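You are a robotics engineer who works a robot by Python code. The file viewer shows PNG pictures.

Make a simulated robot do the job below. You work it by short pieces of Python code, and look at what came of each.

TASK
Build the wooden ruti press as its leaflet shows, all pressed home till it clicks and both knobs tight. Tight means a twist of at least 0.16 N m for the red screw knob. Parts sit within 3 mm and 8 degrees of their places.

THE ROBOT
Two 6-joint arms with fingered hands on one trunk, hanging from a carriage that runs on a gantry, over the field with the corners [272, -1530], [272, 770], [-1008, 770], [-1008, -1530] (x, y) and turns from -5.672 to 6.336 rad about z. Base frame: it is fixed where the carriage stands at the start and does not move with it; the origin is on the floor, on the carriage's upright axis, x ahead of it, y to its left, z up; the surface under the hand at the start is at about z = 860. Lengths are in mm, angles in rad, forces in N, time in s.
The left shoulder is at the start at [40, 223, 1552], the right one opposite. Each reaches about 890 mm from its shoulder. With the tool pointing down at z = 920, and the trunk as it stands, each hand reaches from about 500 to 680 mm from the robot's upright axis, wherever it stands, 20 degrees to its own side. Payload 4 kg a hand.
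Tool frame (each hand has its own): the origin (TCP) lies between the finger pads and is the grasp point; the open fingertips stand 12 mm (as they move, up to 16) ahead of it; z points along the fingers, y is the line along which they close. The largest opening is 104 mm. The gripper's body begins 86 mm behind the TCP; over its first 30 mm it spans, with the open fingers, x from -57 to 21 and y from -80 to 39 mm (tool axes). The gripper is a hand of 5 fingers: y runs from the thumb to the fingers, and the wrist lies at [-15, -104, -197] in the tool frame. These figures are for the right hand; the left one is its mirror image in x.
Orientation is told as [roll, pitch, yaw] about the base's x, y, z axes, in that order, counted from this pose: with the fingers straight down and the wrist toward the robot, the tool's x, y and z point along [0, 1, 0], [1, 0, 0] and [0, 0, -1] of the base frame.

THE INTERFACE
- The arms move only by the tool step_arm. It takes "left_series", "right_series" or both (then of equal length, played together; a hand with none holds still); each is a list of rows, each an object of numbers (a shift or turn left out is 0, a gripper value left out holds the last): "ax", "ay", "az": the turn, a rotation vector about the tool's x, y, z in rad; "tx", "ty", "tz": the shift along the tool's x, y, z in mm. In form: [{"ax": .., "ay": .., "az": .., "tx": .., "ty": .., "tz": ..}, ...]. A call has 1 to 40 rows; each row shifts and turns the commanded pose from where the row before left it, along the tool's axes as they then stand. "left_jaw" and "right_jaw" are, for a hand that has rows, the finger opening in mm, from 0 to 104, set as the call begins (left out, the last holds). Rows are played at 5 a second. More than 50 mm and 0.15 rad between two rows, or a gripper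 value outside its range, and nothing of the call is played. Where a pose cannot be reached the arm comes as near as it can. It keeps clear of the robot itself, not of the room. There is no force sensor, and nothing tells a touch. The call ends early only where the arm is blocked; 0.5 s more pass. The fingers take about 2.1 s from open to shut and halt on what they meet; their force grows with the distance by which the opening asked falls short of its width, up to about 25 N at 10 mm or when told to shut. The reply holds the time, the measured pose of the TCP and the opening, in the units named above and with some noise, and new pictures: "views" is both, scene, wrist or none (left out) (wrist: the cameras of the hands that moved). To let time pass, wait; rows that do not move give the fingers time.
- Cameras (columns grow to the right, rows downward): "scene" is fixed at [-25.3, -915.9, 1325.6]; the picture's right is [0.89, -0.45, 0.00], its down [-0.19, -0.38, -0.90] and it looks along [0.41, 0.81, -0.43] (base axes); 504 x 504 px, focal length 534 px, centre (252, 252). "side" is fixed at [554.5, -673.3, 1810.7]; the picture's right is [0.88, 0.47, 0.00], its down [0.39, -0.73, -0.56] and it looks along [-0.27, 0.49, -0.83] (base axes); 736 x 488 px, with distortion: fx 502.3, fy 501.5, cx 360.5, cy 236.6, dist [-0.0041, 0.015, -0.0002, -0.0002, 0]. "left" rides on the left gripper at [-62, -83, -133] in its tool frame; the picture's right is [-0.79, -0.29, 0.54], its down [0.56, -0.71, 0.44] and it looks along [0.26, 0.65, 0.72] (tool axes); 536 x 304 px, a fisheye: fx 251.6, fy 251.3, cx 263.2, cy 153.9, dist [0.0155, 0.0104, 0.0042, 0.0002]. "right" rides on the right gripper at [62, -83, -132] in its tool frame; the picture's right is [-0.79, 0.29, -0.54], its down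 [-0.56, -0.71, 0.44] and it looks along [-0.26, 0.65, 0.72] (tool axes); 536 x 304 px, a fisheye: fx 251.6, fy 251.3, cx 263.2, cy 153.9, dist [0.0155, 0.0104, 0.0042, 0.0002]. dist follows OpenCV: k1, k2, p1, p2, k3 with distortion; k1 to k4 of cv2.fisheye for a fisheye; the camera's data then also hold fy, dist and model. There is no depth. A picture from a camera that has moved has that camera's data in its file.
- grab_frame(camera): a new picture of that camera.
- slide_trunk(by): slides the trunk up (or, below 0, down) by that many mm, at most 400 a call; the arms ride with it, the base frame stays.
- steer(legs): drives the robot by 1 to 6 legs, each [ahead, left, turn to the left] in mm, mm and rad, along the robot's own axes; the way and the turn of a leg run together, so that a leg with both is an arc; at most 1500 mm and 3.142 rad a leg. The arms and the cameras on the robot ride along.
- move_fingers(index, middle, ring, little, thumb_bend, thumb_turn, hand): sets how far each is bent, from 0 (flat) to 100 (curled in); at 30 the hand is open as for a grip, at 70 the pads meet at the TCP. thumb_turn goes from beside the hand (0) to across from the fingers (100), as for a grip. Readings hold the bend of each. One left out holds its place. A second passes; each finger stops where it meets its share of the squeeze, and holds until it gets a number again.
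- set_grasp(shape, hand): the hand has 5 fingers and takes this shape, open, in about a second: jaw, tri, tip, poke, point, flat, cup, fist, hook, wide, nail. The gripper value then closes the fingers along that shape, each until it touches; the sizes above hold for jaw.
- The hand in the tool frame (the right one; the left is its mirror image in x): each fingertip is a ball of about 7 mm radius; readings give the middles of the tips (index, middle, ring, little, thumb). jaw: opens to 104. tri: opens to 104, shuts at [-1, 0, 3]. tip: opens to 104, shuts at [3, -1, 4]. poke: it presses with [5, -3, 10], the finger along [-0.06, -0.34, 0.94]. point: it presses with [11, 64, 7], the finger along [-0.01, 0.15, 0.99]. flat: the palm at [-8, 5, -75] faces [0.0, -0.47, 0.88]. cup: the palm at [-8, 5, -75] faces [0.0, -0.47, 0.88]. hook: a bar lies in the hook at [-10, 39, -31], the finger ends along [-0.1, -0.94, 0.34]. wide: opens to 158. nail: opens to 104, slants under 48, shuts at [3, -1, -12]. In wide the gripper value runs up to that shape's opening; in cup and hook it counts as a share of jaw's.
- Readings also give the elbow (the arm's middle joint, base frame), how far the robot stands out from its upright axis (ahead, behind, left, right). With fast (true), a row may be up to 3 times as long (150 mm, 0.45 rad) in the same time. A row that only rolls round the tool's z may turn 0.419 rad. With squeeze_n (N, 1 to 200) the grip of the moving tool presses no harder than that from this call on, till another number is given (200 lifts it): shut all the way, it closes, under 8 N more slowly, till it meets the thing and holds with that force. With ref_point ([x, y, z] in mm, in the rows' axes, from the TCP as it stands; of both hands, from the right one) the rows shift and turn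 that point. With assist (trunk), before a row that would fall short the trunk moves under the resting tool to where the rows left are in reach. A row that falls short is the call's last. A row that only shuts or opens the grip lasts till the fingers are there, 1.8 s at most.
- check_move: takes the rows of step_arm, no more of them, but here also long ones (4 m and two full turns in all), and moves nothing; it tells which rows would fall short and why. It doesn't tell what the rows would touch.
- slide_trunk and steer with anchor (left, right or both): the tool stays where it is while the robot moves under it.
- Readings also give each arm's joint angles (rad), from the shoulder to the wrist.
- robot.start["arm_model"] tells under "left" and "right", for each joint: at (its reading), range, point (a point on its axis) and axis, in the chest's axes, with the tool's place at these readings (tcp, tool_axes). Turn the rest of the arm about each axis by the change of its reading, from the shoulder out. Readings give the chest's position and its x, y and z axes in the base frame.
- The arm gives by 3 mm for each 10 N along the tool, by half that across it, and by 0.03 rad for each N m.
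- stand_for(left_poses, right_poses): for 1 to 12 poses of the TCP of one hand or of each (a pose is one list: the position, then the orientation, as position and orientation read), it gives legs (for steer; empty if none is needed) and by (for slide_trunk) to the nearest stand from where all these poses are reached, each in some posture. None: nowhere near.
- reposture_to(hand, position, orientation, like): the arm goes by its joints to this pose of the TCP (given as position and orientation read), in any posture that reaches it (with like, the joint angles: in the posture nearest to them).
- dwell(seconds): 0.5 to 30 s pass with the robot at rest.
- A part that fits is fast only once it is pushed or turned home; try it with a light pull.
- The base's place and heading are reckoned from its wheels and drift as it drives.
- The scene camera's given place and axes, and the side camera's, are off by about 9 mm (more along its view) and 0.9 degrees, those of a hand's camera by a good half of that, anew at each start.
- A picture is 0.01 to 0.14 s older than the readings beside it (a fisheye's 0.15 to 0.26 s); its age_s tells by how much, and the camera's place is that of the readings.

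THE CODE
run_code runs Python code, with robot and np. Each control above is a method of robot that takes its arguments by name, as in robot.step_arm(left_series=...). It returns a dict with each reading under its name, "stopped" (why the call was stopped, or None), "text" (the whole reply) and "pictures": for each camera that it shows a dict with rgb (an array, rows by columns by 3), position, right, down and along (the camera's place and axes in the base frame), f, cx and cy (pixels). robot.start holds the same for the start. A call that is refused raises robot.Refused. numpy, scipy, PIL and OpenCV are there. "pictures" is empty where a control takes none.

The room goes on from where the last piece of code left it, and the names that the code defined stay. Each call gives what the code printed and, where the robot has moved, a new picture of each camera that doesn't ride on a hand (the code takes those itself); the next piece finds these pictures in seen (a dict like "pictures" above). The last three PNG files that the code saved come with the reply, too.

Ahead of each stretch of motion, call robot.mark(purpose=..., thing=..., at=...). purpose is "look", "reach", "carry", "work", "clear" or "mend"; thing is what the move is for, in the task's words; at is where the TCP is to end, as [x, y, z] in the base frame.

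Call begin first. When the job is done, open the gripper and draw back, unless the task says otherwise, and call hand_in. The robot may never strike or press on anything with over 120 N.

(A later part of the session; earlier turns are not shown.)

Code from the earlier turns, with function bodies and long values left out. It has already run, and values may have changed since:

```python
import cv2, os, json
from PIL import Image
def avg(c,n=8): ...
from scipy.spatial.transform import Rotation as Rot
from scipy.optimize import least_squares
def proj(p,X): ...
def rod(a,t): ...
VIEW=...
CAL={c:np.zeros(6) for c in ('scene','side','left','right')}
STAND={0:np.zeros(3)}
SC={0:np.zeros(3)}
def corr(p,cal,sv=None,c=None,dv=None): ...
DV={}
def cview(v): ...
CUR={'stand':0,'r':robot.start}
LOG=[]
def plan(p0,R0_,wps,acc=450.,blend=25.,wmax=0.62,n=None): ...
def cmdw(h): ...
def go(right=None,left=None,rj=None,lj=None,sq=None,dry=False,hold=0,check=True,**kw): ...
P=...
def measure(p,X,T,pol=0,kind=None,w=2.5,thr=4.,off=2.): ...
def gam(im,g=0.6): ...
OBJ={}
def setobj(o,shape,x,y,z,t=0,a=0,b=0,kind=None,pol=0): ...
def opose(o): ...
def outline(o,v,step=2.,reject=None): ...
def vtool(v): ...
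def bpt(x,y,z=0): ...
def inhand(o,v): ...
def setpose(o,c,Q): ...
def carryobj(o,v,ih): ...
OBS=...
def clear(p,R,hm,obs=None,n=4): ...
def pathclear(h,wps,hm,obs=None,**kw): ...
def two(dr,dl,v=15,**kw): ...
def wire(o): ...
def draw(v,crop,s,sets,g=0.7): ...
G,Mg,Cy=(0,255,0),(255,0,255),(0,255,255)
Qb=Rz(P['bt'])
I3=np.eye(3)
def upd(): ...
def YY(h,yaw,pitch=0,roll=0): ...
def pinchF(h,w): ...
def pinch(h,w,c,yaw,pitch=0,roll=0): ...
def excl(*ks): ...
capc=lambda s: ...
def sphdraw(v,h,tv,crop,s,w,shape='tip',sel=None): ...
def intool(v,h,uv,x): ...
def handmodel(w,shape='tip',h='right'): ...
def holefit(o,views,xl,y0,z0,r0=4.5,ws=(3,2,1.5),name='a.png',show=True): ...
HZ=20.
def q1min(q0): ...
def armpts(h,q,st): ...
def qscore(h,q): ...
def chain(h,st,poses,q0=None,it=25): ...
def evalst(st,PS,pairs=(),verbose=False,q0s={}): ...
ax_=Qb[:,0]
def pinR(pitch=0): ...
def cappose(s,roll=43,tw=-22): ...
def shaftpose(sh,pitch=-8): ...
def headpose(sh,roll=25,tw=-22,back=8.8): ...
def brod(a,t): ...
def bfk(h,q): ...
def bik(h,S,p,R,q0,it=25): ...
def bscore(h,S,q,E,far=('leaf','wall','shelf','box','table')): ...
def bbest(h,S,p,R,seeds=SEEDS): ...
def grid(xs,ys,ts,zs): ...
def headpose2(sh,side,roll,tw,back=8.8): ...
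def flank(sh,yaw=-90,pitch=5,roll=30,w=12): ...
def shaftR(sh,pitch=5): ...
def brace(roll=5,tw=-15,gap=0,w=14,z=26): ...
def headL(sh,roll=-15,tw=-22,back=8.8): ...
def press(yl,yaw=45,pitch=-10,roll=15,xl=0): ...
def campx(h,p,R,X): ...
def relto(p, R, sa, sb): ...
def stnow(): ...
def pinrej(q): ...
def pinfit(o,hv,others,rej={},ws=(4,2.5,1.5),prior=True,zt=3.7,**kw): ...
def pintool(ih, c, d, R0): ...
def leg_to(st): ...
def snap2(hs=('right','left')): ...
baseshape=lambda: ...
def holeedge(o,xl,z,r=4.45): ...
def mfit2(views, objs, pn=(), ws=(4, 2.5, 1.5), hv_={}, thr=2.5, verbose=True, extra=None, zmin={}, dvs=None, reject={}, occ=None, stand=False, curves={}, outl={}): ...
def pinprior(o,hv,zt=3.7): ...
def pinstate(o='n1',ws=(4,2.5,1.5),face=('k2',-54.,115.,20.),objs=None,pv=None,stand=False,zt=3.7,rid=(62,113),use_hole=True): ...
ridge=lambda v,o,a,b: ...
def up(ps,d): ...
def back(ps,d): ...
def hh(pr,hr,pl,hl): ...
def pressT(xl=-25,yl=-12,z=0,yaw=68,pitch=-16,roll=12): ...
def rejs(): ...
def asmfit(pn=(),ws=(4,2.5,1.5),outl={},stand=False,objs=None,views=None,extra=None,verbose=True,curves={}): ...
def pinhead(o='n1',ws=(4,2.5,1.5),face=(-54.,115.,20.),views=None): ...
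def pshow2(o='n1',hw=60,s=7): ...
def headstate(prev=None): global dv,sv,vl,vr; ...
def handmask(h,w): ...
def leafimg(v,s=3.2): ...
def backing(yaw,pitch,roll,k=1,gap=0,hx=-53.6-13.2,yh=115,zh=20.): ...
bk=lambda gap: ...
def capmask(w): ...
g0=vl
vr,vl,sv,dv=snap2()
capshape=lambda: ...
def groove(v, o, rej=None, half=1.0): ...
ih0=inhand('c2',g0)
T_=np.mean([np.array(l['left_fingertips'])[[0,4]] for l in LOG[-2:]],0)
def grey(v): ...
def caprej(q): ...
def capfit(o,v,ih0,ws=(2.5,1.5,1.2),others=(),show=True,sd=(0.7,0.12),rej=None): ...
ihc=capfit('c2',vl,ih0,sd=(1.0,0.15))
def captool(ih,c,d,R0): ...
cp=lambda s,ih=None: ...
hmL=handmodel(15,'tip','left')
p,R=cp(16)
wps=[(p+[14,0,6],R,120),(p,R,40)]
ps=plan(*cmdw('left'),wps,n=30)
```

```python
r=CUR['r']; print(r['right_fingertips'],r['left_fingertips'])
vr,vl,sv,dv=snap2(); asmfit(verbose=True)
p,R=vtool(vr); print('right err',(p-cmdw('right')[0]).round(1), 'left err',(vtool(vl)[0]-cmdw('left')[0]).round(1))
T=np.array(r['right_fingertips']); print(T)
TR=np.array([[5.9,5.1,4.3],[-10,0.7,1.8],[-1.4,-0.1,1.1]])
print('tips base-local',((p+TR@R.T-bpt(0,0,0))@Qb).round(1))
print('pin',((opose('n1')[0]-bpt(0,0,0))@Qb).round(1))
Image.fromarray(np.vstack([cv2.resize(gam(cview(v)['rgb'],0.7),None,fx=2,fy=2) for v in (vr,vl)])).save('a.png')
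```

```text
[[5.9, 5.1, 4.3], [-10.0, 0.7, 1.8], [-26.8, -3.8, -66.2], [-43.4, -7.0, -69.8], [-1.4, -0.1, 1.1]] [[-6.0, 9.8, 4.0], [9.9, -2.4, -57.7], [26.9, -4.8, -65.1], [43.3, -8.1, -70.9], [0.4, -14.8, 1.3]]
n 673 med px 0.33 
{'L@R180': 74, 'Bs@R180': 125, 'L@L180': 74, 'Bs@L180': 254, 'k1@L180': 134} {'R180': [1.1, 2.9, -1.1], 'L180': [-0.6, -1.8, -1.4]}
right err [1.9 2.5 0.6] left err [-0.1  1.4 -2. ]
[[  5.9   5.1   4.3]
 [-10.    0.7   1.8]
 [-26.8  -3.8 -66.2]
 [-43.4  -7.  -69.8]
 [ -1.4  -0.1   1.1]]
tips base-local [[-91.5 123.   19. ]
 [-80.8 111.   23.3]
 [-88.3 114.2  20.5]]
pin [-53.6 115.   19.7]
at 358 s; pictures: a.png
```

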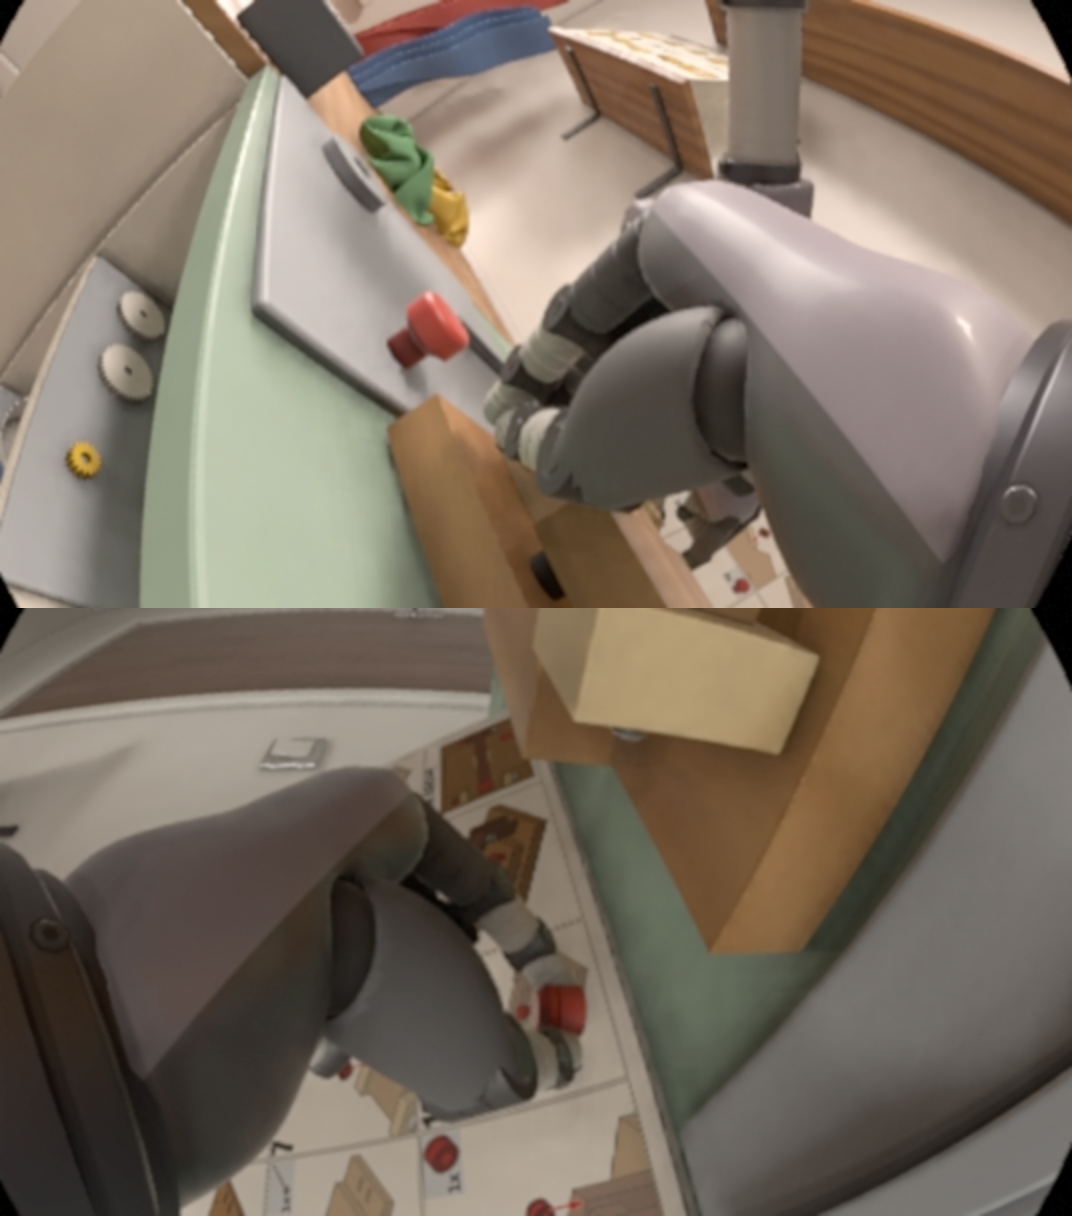

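```python
p,R=cp(16)
eL=np.array([0.1,1.6,-1.0])
cr,Cr=cmdw('right')
robot.mark(purpose='carry',thing='red cap',at=[float(x) for x in p])
r=go(left=[(p+[14,0,6]-eL,R,120),(p-eL,R,40)],right=[(cr+Qb@[6.0,2.5,-0.8],Cr,10)])
vr,vl,sv,dv=snap2(); carryobj('c2',vl,ihc); asmfit(verbose=True)
for h,v in (('right',vr),('left',vl)): print(h,'err',(vtool(v)[0]-cmdw(h)[0]).round(1))
p,R=vtool(vr); print('tips base-local',((p+TR@R.T-bpt(0,0,0))@Qb).round(1))
carryobj('c2',vl,ihc)
Image.fromarray(np.vstack([cv2.resize(gam(cview(v)['rgb'],0.7),None,fx=2,fy=2) for v in (vr,vl)])).save('a.png')
```

```text
r t=361.4 pos [322.8 145.1 907.7] err [-0.9  0.6  1. ] roterr [-0.09  0.18 -0.16] w 0.0 chest 1580
l t=361.4 pos [492.5 147.3 908.3] err [ 0.8  1.8 -0.1] roterr [-0.01  0.15  0.09] w 10.2 chest 1580
n 944 med px 0.32 
{'L@R181': 72, 'Bs@R181': 139, 'L@L181': 308, 'Bs@L181': 228, 'k1@L181': 105, 'k2@L181': 80} {'R181': [2.0, 3.3, -0.7], 'L181': [3.2, -0.6, 0.1]}
right err [ 1.6  2.7 -0.3]
left err [0.5 0.6 0.2]
tips base-local [[-85.8 125.8  17.2]
 [-75.1 113.8  21.6]
 [-82.6 116.9  18.7]]
at 361 s; pictures: scene, side, a.png
```

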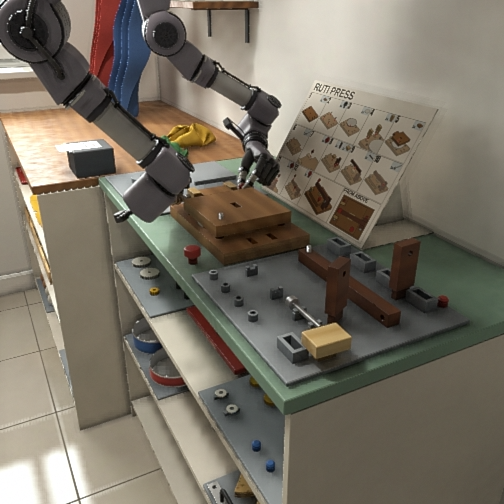

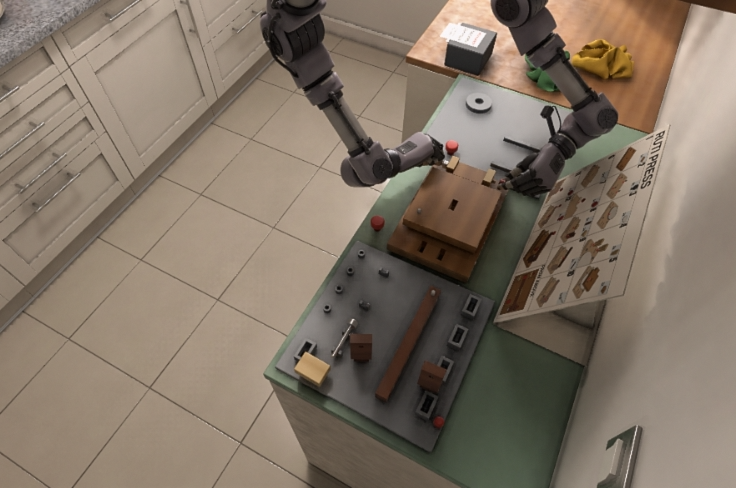

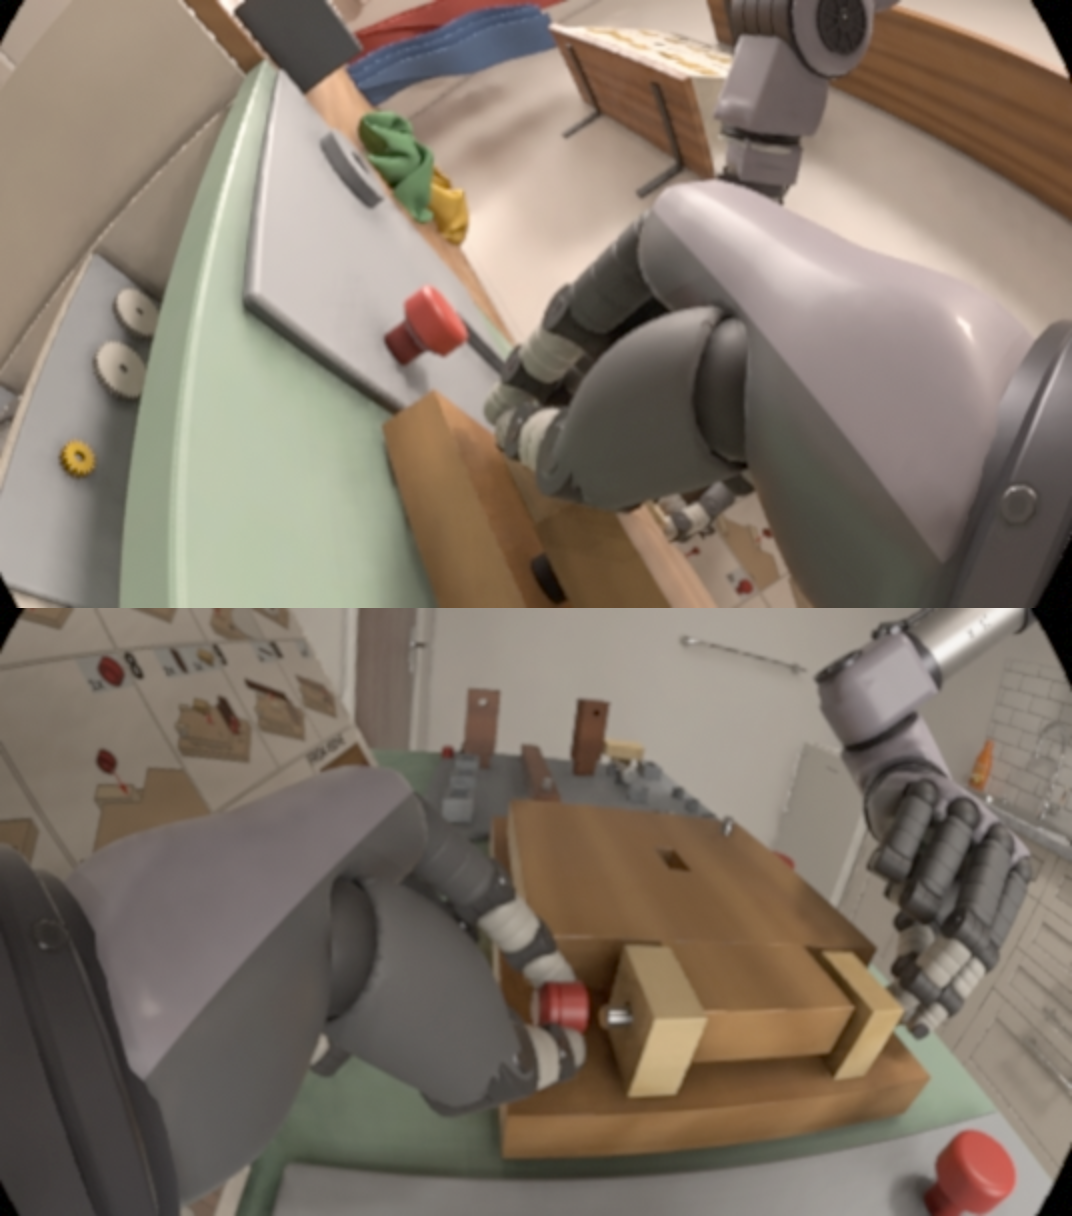

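```python
print(CUR['r']['left_fingertips'])
ihc=capfit('c2',vl,ihc)
def capstate(o='c2',pin='n1',f=(53.8,115,HZ),crop=(255,175,345,235),s=14):
    c,Q=opose(o); print('cap mouth',((c-bpt(*f))@Qb).round(2),'axis',(Qb.T@Q[:,2]).round(3))
    c2,Q2=opose(pin); L=P['nL1'] if pin=='n1' else P['nL2']; print('pin tip',((c2+L*Q2[:,0]-bpt(*f))@Qb).round(2))
    Image.fromarray(draw(vl,crop,s,[(outline(o,vl,step=2)()[0],G),(outline(pin,vl,step=2)()[0],Cy),(wire('k1'),Mg)],g=0.6)).save('b.png')
capstate()
```

```text
[[-6.0, 9.8, 4.0], [9.9, -2.4, -57.7], [27.4, -4.1, -65.2], [43.6, -7.3, -71.3], [0.6, -14.6, 2.8]]
cap centre in tool [-3.23 -0.31  2.37] axis [ 0.746  0.239 -0.622] turn deg [-0.7  1.9] sd [0.24 0.49 0.39] [1.1 1.4]
cap mouth [15.99 -1.38  2.35] axis [ 0.999 -0.002 -0.042]
pin tip [10.6  0.  -0.3]
at 361 s; pictures: c.png, b.png
```

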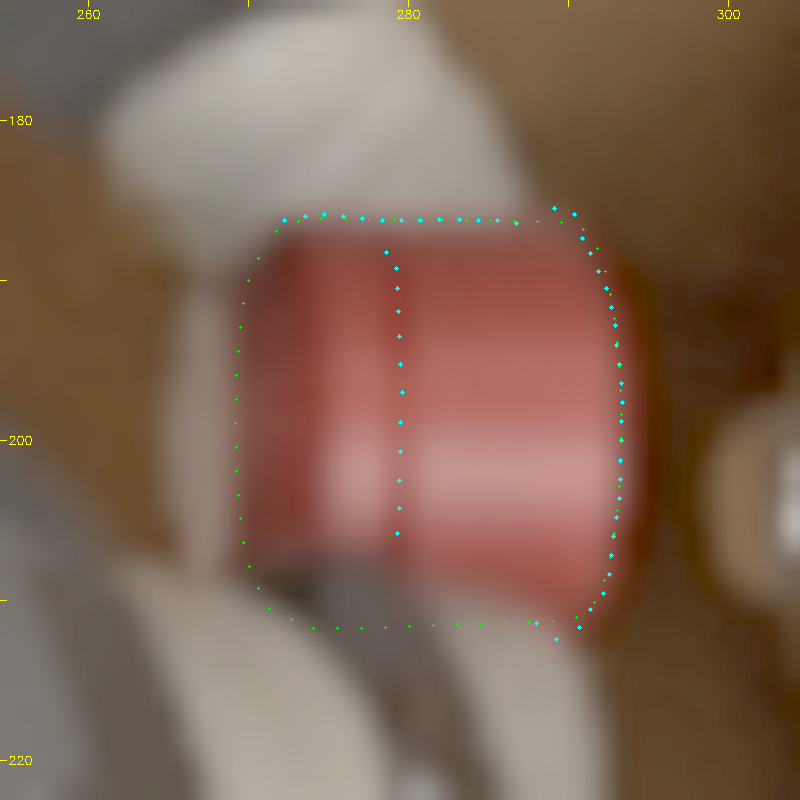

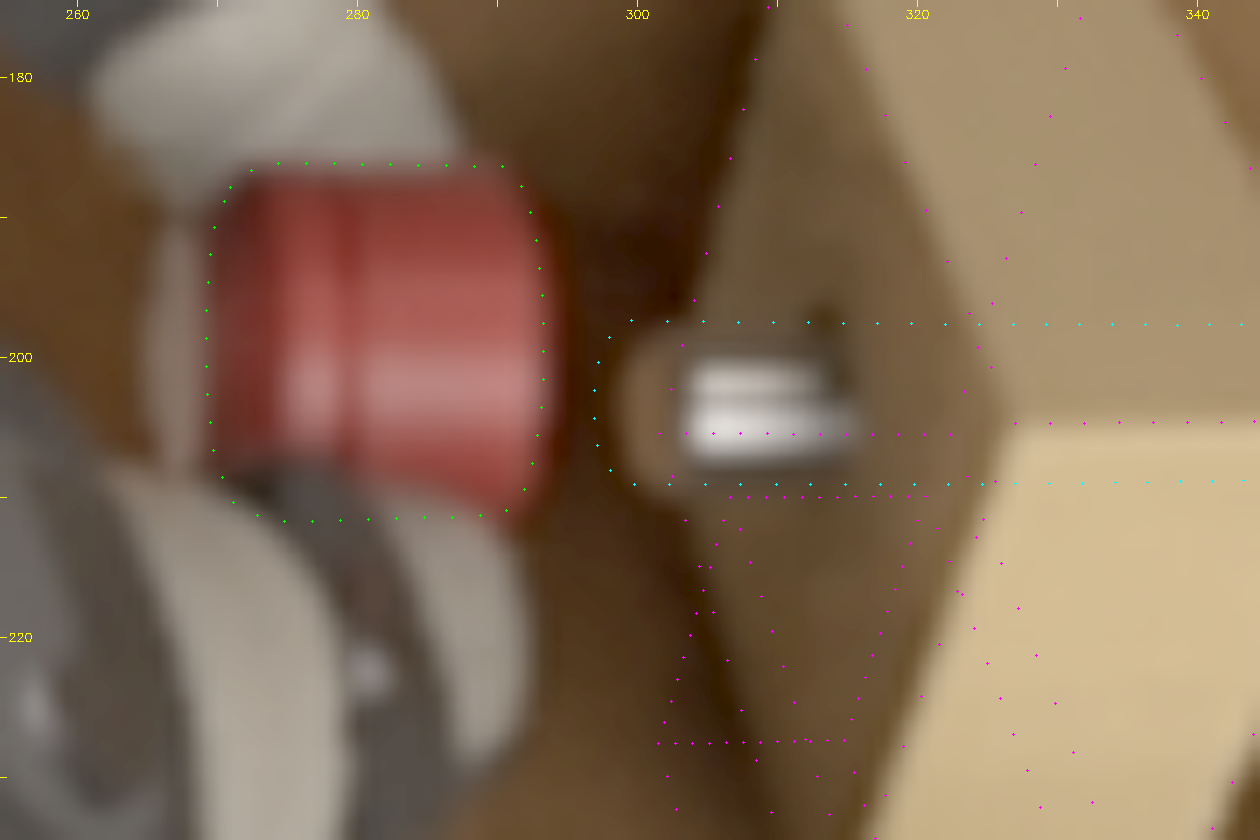

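```python
for l in LOG[-45:]:
    print(round(l['clock'],1),l['left_shape'],l['left_gripper_width'],l['left_fingertips'][0],l['left_fingertips'][4],l['left_bend'])
ims=[]
c,Q=opose('c2')
for v in (dv,sv,vr):
    u=proj(cview(v),c+7*Q[:,2]); hw=20; cr=(int(u[0])-hw,int(u[1])-hw,int(u[0])+hw,int(u[1])+hw)
    ims.append(draw(v,cr,15,[(outline('c2',v,step=1)()[0],G),(wire('k1'),Mg)],g=0.55))
Image.fromarray(np.hstack(ims)).save('a.png')
```

```text
280.0 tip 13.1 [-6.7, 11.5, 4.1] [1.1, -12.3, 1.5] [67.0, 95.0, 97.0, 98.0, 65.0, 100.0]
281.6 tip 14.1 [-6.6, 12.2, 3.6] [2.3, -12.2, 2.0] [66.0, 94.0, 96.0, 97.0, 65.0, 100.0]
282.9 tip 14.1 [-6.6, 12.2, 3.6] [2.3, -12.2, 2.0] [66.0, 94.0, 96.0, 97.0, 65.0, 100.0]
285.1 tip 14.2 [-6.6, 12.2, 3.6] [2.3, -12.2, 2.0] [66.0, 94.0, 96.0, 97.0, 65.0, 100.0]
286.3 tip 14.2 [-6.6, 12.2, 3.6] [2.3, -12.2, 2.0] [66.0, 94.0, 96.0, 97.0, 65.0, 100.0]
287.6 tip 14.2 [-7.3, 13.1, 4.1] [2.3, -12.2, 2.0] [66.0, 94.0, 96.0, 97.0, 65.0, 100.0]
289.4 tip 14.1 [-7.3, 13.1, 4.1] [1.5, -11.7, 1.7] [66.0, 94.0, 96.0, 97.0, 65.0, 100.0]
290.6 tip 14.3 [-6.6, 12.2, 3.4] [1.5, -14.1, 1.7] [67.0, 94.0, 96.0, 97.0, 65.0, 100.0]
292.2 tip 14.2 [-5.8, 10.9, 3.6] [1.0, -14.3, 2.8] [67.0, 94.0, 96.0, 97.0, 65.0, 100.0]
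294.2 tip 17.6 [-6.8, 13.9, 2.7] [0.8, -16.5, 3.1] [66.0, 93.0, 95.0, 96.0, 64.0, 100.0]
296.1 tip 14.5 [-7.9, 14.3, 3.8] [0.8, -16.5, 3.1] [64.0, 93.0, 95.0, 96.0, 64.0, 100.0]
298.2 tip 16.5 [-7.9, 14.3, 3.8] [0.8, -16.5, 3.1] [64.0, 93.0, 95.0, 96.0, 64.0, 100.0]
299.1 tip 15.3 [-6.6, 15.6, 5.0] [0.8, -16.5, 3.1] [63.0, 93.0, 95.0, 96.0, 64.0, 100.0]
302.0 tip 16.8 [-7.3, 13.5, 4.1] [0.8, -16.5, 3.1] [64.0, 93.0, 95.0, 96.0, 64.0, 100.0]
302.9 tip 16.8 [-7.3, 13.5, 4.1] [0.8, -16.5, 3.1] [64.0, 93.0, 95.0, 96.0, 64.0, 100.0]
305.2 tip 16.8 [-7.3, 13.5, 4.1] [0.8, -16.5, 3.1] [64.0, 93.0, 95.0, 96.0, 64.0, 100.0]
307.1 tip 16.8 [-7.3, 13.5, 4.1] [0.8, -16.5, 3.1] [64.0, 93.0, 95.0, 96.0, 64.0, 100.0]
308.6 tip 16.8 [-7.3, 13.5, 4.1] [0.8, -16.5, 3.1] [64.0, 93.0, 95.0, 96.0, 64.0, 100.0]
312.7 tip 16.8 [-7.3, 13.5, 4.1] [0.8, -16.5, 3.1] [64.0, 93.0, 95.0, 96.0, 64.0, 100.0]
314.8 tip 16.8 [-7.3, 13.5, 4.1] [0.8, -16.5, 3.1] [64.0, 93.0, 95.0, 96.0, 64.0, 100.0]
316.6 tip 16.8 [-7.3, 13.5, 4.1] [0.8, -16.5, 3.1] [64.0, 93.0, 95.0, 96.0, 64.0, 100.0]
318.4 tip 16.8 [-7.3, 13.5, 4.1] [0.8, -16.5, 3.1] [64.0, 93.0, 95.0, 96.0, 64.0, 100.0]
320.0 tip 16.8 [-7.3, 13.5, 4.1] [0.8, -16.5, 3.1] [64.0, 93.0, 95.0, 96.0, 64.0, 100.0]
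321.8 tip 16.8 [-7.3, 13.5, 4.1] [0.8, -16.5, 3.1] [64.0, 93.0, 95.0, 96.0, 64.0, 100.0]
323.6 tip 16.8 [-7.3, 13.5, 4.1] [0.8, -16.5, 3.1] [64.0, 93.0, 95.0, 96.0, 64.0, 100.0]
325.1 tip 16.8 [-7.3, 13.5, 4.1] [0.8, -16.5, 3.1] [64.0, 93.0, 95.0, 96.0, 64.0, 100.0]
328.7 tip 30.8 [-6.8, 21.9, 3.8] [0.5, -22.5, 2.8] [59.0, 93.0, 95.0, 96.0, 59.0, 100.0]
330.7 tip 30.8 [-6.8, 21.9, 3.8] [0.5, -22.5, 2.8] [59.0, 93.0, 95.0, 96.0, 59.0, 100.0]
331.9 tip 30.8 [-6.8, 21.9, 3.8] [0.5, -22.5, 2.8] [59.0, 93.0, 95.0, 96.0, 59.0, 100.0]
334.0 tip 30.8 [-6.8, 21.9, 3.8] [0.5, -22.5, 2.8] [59.0, 93.0, 95.0, 96.0, 59.0, 100.0]
336.0 tip 14.9 [-6.9, 14.5, 3.9] [1.5, -12.7, 2.2] [66.0, 99.0, 100.0, 100.0, 64.0, 100.0]
338.3 tip 15.0 [-6.9, 14.5, 3.9] [0.0, -13.3, 2.1] [66.0, 100.0, 100.0, 100.0, 64.0, 100.0]
340.9 tip 15.0 [-6.9, 14.5, 3.9] [0.0, -13.3, 2.1] [65.0, 100.0, 100.0, 100.0, 64.0, 100.0]
342.2 tip 15.0 [-6.9, 14.5, 3.9] [-0.4, -13.3, 2.3] [65.0, 100.0, 100.0, 100.0, 64.0, 100.0]
343.7 tip 15.0 [-6.9, 14.5, 3.9] [0.0, -12.9, 2.2] [66.0, 100.0, 100.0, 100.0, 64.0, 100.0]
344.3 tip 15.0 [-6.9, 14.5, 3.9] [0.0, -12.9, 2.2] [66.0, 100.0, 100.0, 100.0, 64.0, 100.0]
346.4 tip 15.0 [-6.9, 14.5, 3.9] [-0.8, -12.7, 2.0] [65.0, 100.0, 100.0, 100.0, 64.0, 100.0]
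347.9 tip 14.5 [-7.0, 13.3, 3.8] [0.2, -13.0, 2.4] [66.0, 100.0, 100.0, 100.0, 64.0, 100.0]
349.4 tip 27.1 [-7.3, 19.5, 4.9] [0.4, -22.7, 2.9] [59.0, 93.0, 96.0, 96.0, 59.0, 100.0]
353.1 tip 25.0 [-7.3, 19.5, 4.9] [0.0, -22.1, 3.3] [59.0, 93.0, 95.0, 96.0, 60.0, 100.0]
354.4 tip 25.0 [-7.3, 19.5, 4.9] [0.0, -22.1, 3.3] [59.0, 93.0, 95.0, 96.0, 60.0, 100.0]
355.2 tip 25.0 [-7.3, 19.5, 4.9] [1.2, -21.5, 3.1] [59.0, 93.0, 95.0, 96.0, 60.0, 100.0]
356.5 tip 11.9 [-6.0, 9.8, 4.0] [2.4, -14.4, 2.4] [68.0, 96.0, 98.0, 99.0, 64.0, 100.0]
357.8 tip 12.3 [-6.0, 9.8, 4.0] [0.4, -14.8, 1.3] [68.0, 100.0, 100.0, 100.0, 64.0, 100.0]
361.4 tip 10.2 [-6.0, 9.8, 4.0] [0.6, -14.6, 2.8] [67.0, 100.0, 100.0, 100.0, 65.0, 100.0]
at 361 s; pictures: a.png
```

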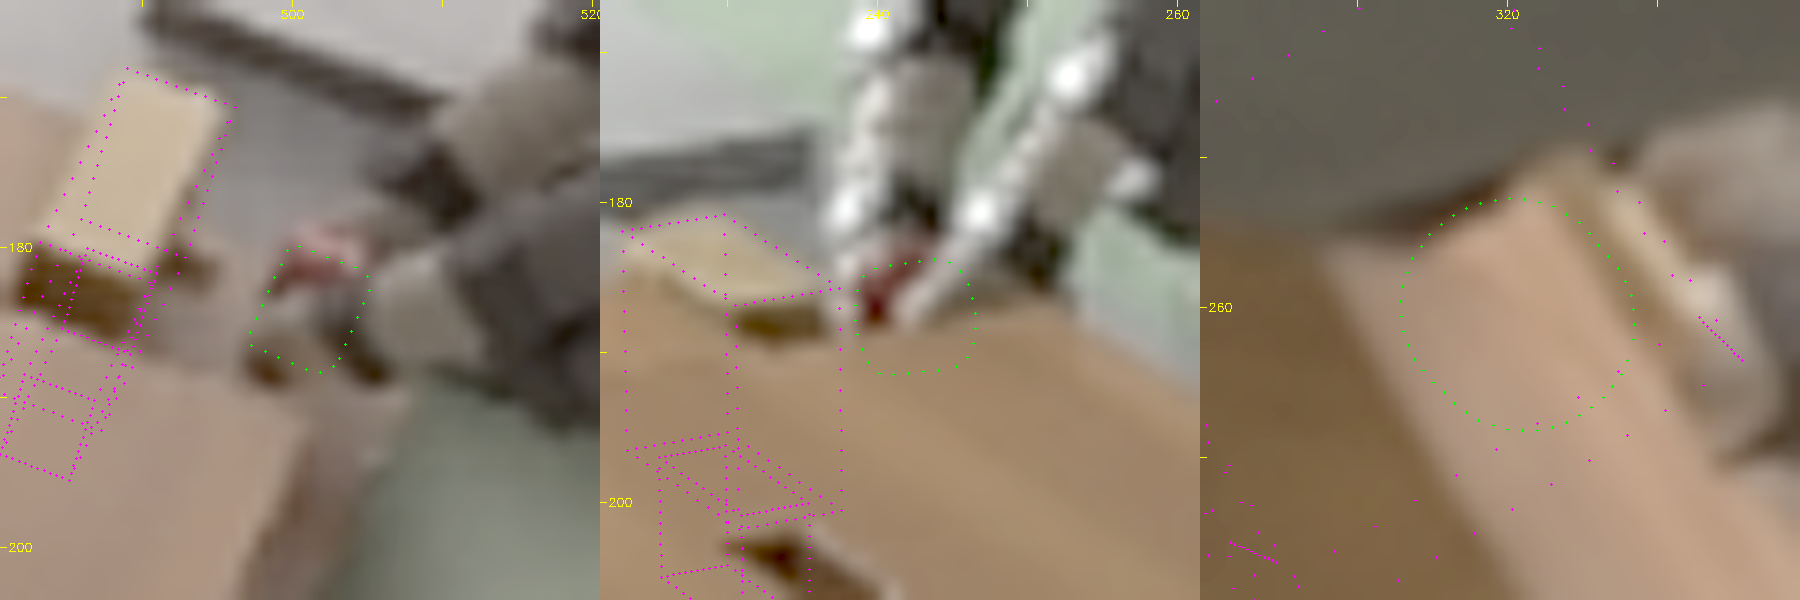

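```python
for nm,cn in ((dv,'side'),(sv,'scene')): VIEW[nm]['p']=avg(cn,20)
c,Q=opose('c2'); cc=c+7*Q[:,2]; ray=cview(vl)['position']-cc; ray/=np.linalg.norm(ray); print(ray, ray@Qb)
c_keep=(c.copy(),Q.copy())
rows=[]
for v in (dv,sv):
    ims=[]
    u=proj(cview(v),cc); hw=10; cr=(int(u[0])-hw,int(u[1])-hw-2,int(u[0])+hw,int(u[1])+hw-2)
    sets=[]
    for t,col in ((0,G),(4,Cy)):
        setpose('c2',c+t*ray,Q); sets.append((outline('c2',v,step=0.5)()[0],col))
    setpose('c2',c,Q)
    ims.append(draw(v,cr,32,sets,g=0.6))
    rgb=cview(v)['rgb'].astype(float); red=np.clip((rgb[...,0]-rgb[...,1])*5,0,255)
    sub=red[cr[1]:cr[3],cr[0]:cr[2]]; im=cv2.cvtColor(cv2.resize(sub,None,fx=32,fy=32,interpolation=cv2.INTER_CUBIC).clip(0,255).astype(np.uint8),cv2.COLOR_GRAY2RGB)
    for X,col in sets:
        for a in proj(cview(v),X): cv2.circle(im,(int(round((a[0]-cr[0]+.5)*32-.5)),int(round((a[1]-cr[1]+.5)*32-.5))),2,col,-1)
    ims.append(im); rows.append(np.hstack(ims))
Image.fromarray(np.vstack(rows)).save('a.png')
ims=[]
for v in ('L177','L178','L179','L180','L181'):
    if v in VIEW: ims.append(draw(v,(256,172,304,222),7,[],g=0.5))
Image.fromarray(np.hstack(ims)).save('b.png')
```

```text
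[0.188 0.753 0.63 ] [0.196 0.751 0.63 ]
at 361 s; pictures: a.png, b.png
```

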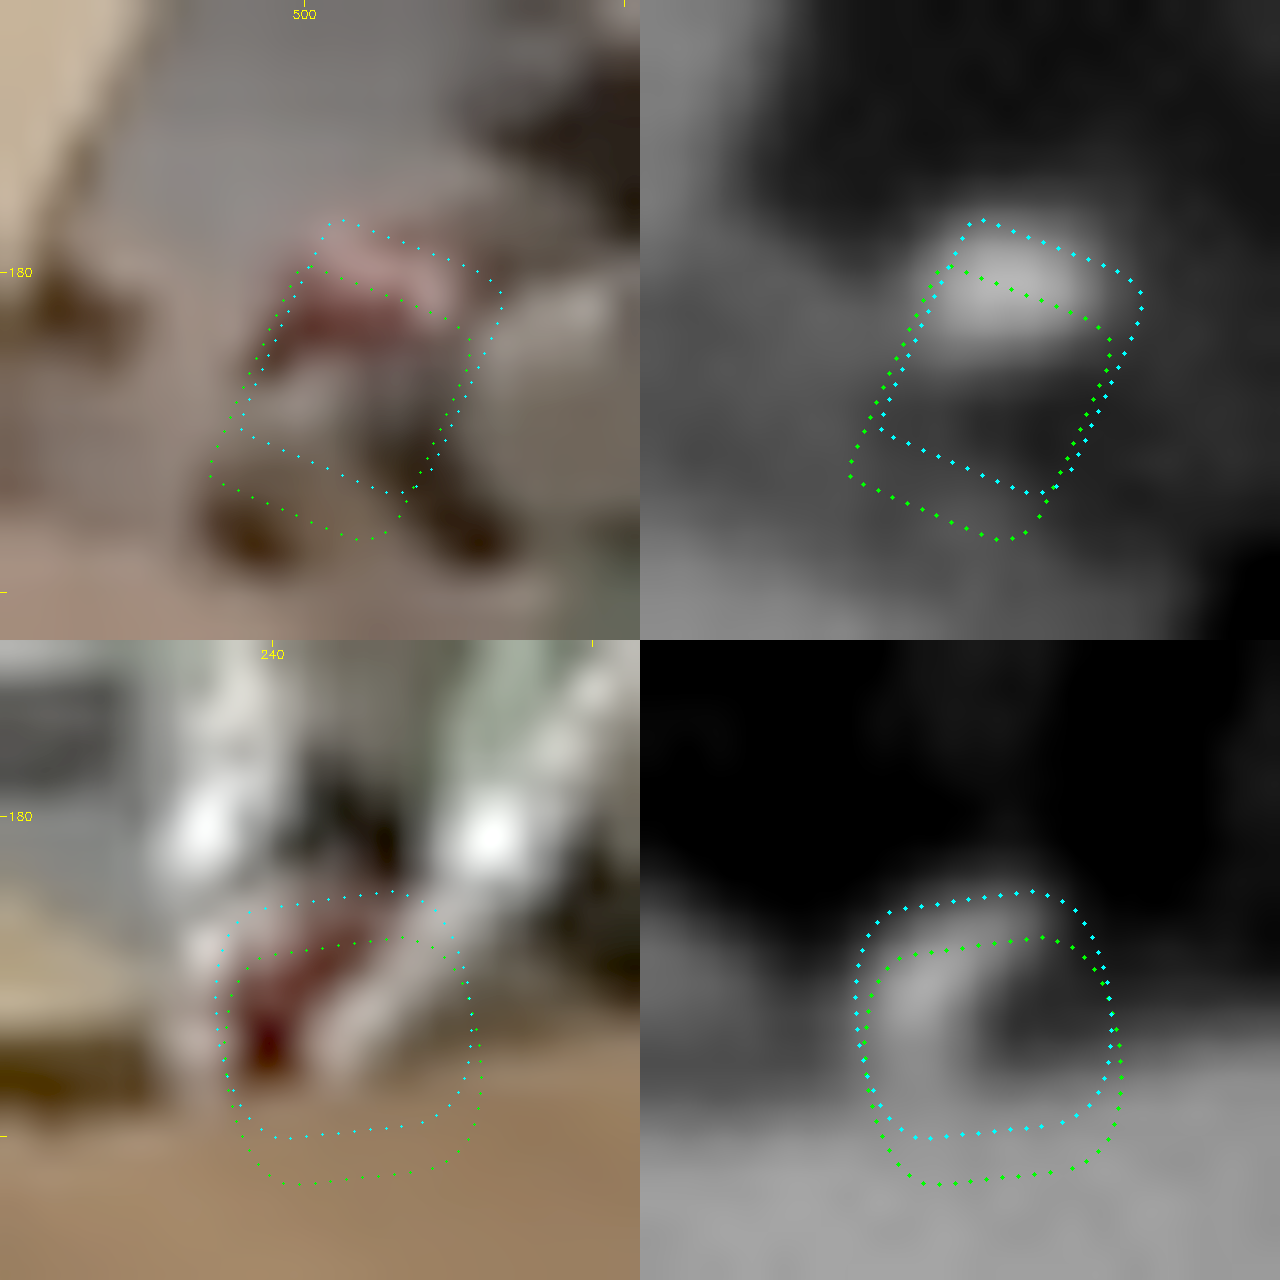

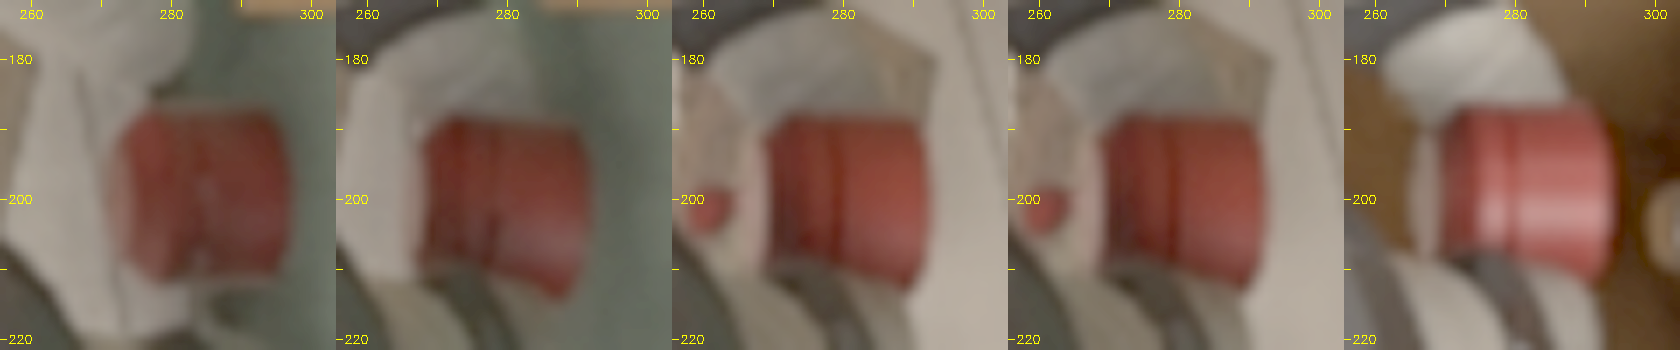

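```python
setpose('c2',c_keep[0]+4.2*ray,c_keep[1]); ihc=inhand('c2',vl); print(ihc[0]+8.8*ihc[1][:,2])
pv,Rv=vtool(vl); cL,CL=cmdw('left')
hmL=handmodel(11,'tip','left')
for tw in (-5,0,5,10):
    for s in (1,13):
        p,R=captool(ihc,bpt(53.8+s,115.3,HZ-0.6),ax_,rod(ax_,np.radians(tw))@Rv); print(tw,s,p.round(1),clear(p,R,hmL,n=5), ((p+np.array([[-6,9.8,4],[.6,-14.6,2.8]])@R.T-bpt(53.8,115,0))@Qb).round(1).tolist())
```

```text
[-4.493 -2.372 -1.065]
-5 1 [476.6 144.2 903.8] {'k1': -0.7, 'pin1': 1.1, 'base': 1.9, 'lid': 5.2, 'mat2': 24.5} [[8.4, -12.8, 21.3], [8.3, 9.5, 9.2]]
-5 13 [488.6 144.4 903.8] {'base': 1.9, 'pin1': 5.2, 'lid': 5.2, 'k1': 11.3, 'mat2': 24.5} [[20.4, -12.8, 21.3], [20.3, 9.5, 9.2]]
0 1 [476.6 144.5 903.5] {'k1': -0.7, 'pin1': 1.1, 'base': 2.6, 'lid': 3.7, 'mat2': 26.3} [[8.4, -12.9, 20.1], [8.3, 10.3, 10.0]]
0 13 [488.6 144.6 903.5] {'base': 2.6, 'lid': 3.8, 'pin1': 5.2, 'k1': 11.3, 'mat2': 26.2} [[20.4, -12.9, 20.1], [20.3, 10.3, 10.0]]
5 1 [476.6 144.8 903.3] {'k1': -0.7, 'pin1': 1.1, 'lid': 2.2, 'base': 3.4, 'mat2': 28.1} [[8.4, -12.9, 19.0], [8.3, 11.1, 10.9]]
5 13 [488.6 144.9 903.3] {'lid': 2.3, 'base': 3.4, 'pin1': 5.2, 'k1': 11.3, 'mat2': 28.1} [[20.4, -12.9, 19.0], [20.3, 11.1, 10.9]]
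10 1 [476.6 145.1 903.1] {'k1': -0.7, 'lid': 0.6, 'pin1': 1.1, 'base': 4.2, 'mat2': 28.8} [[8.4, -12.8, 17.8], [8.3, 11.8, 11.9]]
10 13 [488.6 145.2 903.1] {'lid': 0.7, 'base': 4.2, 'pin1': 5.2, 'k1': 11.3, 'mat2': 28.7} [[20.4, -12.8, 17.8], [20.3, 11.8, 11.9]]
at 361 s; pictures: none, as the robot has not moved
```

```python
def goto_v(h,v,p,R,vel=25,**kw):
    pv,Rv=vtool(v); c,C=cmdw(h); return go(**{h:[(c+(p-pv),R@Rv.T@C,vel)]},**kw)
p,R=captool(ihc,bpt(53.8+13,115.3,HZ-0.6),ax_,rod(ax_,np.radians(1))@Rv)
prevL=vl
goto_v('left',vl,p,R,20)
vr,vl,sv,dv=snap2(); asmfit(verbose=False); carryobj('c2',vl,ihc); print(CUR['r']['left_fingertips'],(vtool(vl)[0]-cmdw('left')[0]).round(1))
ih2=capfit('c2',vl,ihc); capstate()
def capfixed(o='c2',ts=(-2,0,2)):
    for nm,cn in ((dv,'side'),(sv,'scene')): VIEW[nm]['p']=avg(cn,15)
    c,Q=opose(o); cc=c+7*Q[:,2]; ray=cview(vl)['position']-cc; ray/=np.linalg.norm(ray); rows=[]
    for v in (dv,sv):
        u=proj(cview(v),cc); hw=9; cr=(int(u[0])-hw,int(u[1])-hw,int(u[0])+hw,int(u[1])+hw); sets=[]
        for t,col in zip(ts,(G,Cy,Mg)):
            setpose(o,c+t*ray,Q); sets.append((outline(o,v,step=0.5)()[0],col))
        setpose(o,c,Q); rgb=cview(v)['rgb'].astype(float); red=np.clip((rgb[...,0]-rgb[...,1])*5,0,255)
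        im=cv2.cvtColor(cv2.resize(red[cr[1]:cr[3],cr[0]:cr[2]],None,fx=28,fy=28,interpolation=cv2.INTER_CUBIC).clip(0,255).astype(np.uint8),cv2.COLOR_GRAY2RGB)
        for X,col in sets:
            for a in proj(cview(v),X): cv2.circle(im,(int(round((a[0]-cr[0]+.5)*28-.5)),int(round((a[1]-cr[1]+.5)*28-.5))),1,col,-1)
        rows.append(np.hstack([draw(v,cr,28,sets,g=0.6),im]))
    Image.fromarray(np.vstack(rows)).save('a.png')
capfixed()
```

```text
l t=362.3 pos [488.9 145.3 903.2] err [ 0.8  1.2 -0.1] roterr [ 0.18  0.06 -0.08] w 9.7 chest 1580
[[-6.0, 9.8, 4.0], [9.9, -2.4, -57.7], [27.4, -4.1, -65.2], [43.6, -7.3, -71.3], [-0.3, -13.8, 3.4]] [ 1.1  0.7 -0.1]
cap centre in tool [-4.25 -1.98 -0.87] axis [ 0.725  0.225 -0.651] turn deg [-0.8 -2. ] sd [0.22 0.48 0.39] [1.  1.2]
cap mouth [13.76 -0.17 -1.44] axis [0.999 0.021 0.033]
pin tip [10.6  0.  -0.3]
at 362 s; pictures: scene, side, c.png, b.png, a.png
```

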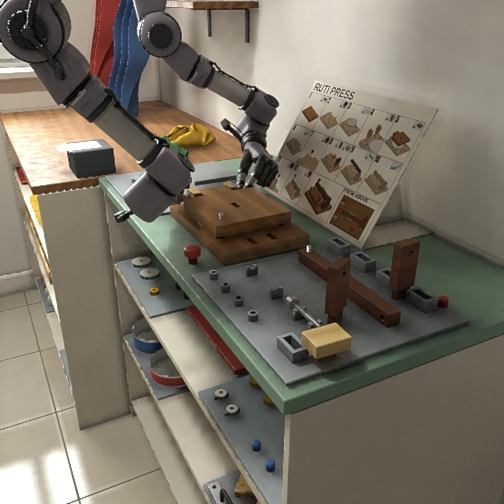

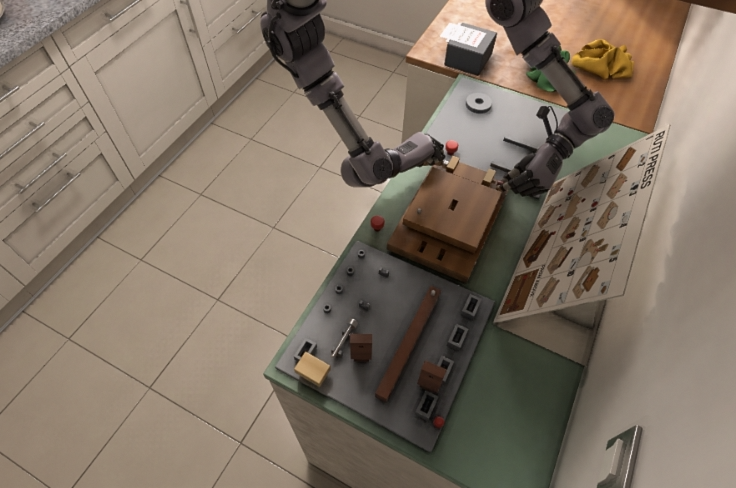

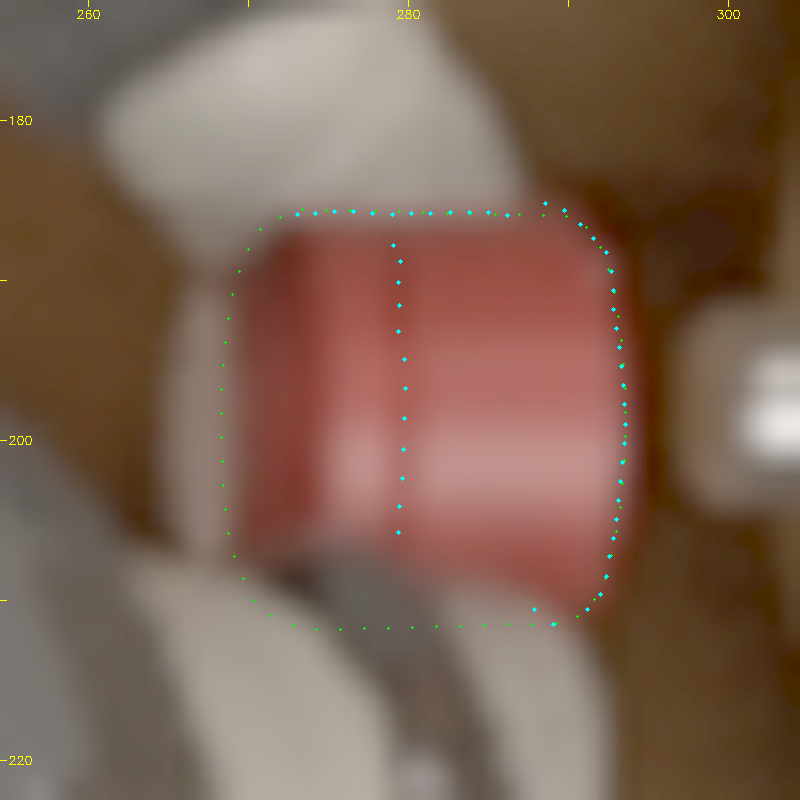

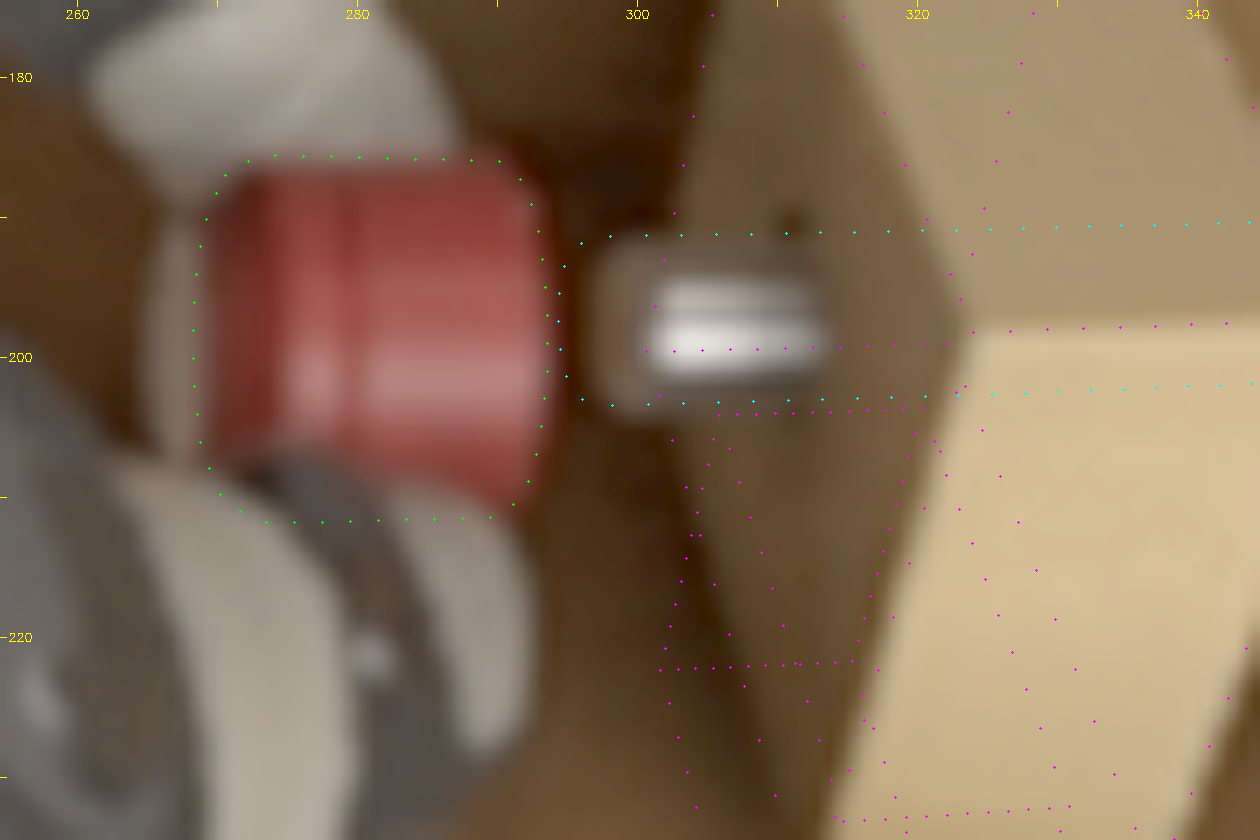

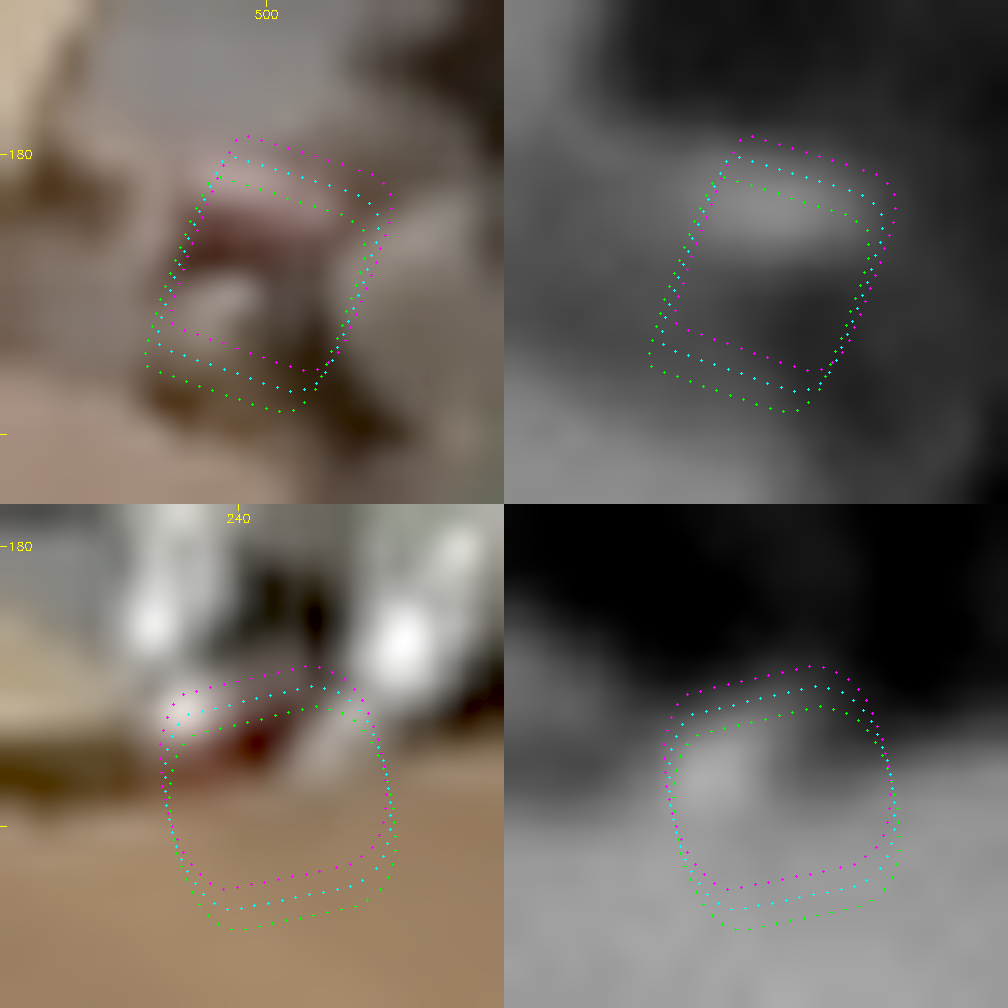

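```python
ihc=ih2
robot.mark(purpose='work',thing='red cap',at=[float(x) for x in cmdw('left')[0]-13*ax_])
prev=(vr,vl,sv,dv)
two(1.5*ax_,-8*ax_+[0,0,0.3],v=12)
def capnow():
    global vr,vl,sv,dv,ihc
    vr,vl,sv,dv=snap2(); asmfit(verbose=False); carryobj('c2',vl,ihc); print(CUR['r']['left_fingertips'][0],CUR['r']['left_fingertips'][4],'errL',(vtool(vl)[0]-cmdw('left')[0]).round(1),'errR',(vtool(vr)[0]-cmdw('right')[0]).round(1))
    print('right tips',((vtool(vr)[0]+np.array(CUR['r']['right_fingertips'])[[0,1,4]]@vtool(vr)[1].T-bpt(0,0,0))@Qb).round(1).tolist())
    ih=capfit('c2',vl,ihc,show=False); capstate(); return ih
ih2=capnow()
```

```text
r t=363.4 pos [323.3 144.9 908.2] err [-1.9  0.4  1.5] roterr [ 0.09  0.18 -0.19] w 0.0 chest 1580
l t=363.4 pos [481.3 146.3 903.4] err [ 1.2  2.3 -0.2] roterr [ 0.18  0.06 -0.02] w 10.5 chest 1580
[-6.0, 9.8, 4.0] [2.1, -13.6, 1.4] errL [ 1.9  0.9 -0.9] errR [ 1.4  2.8 -0.4]
right tips [[-84.5, 125.9, 17.2], [-73.8, 113.9, 21.5], [-81.3, 117.1, 18.7]]
cap centre in tool [-3.86 -1.26 -1.59] axis [ 0.715  0.283 -0.639] turn deg [3.4 0.1] sd [0.22 0.51 0.4 ] [1.1 1.4]
cap mouth [ 7.54  0.11 -1.62] axis [ 0.998 -0.038  0.045]
pin tip [10.6  0.  -0.3]
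at 363 s; pictures: scene, side, b.png
```

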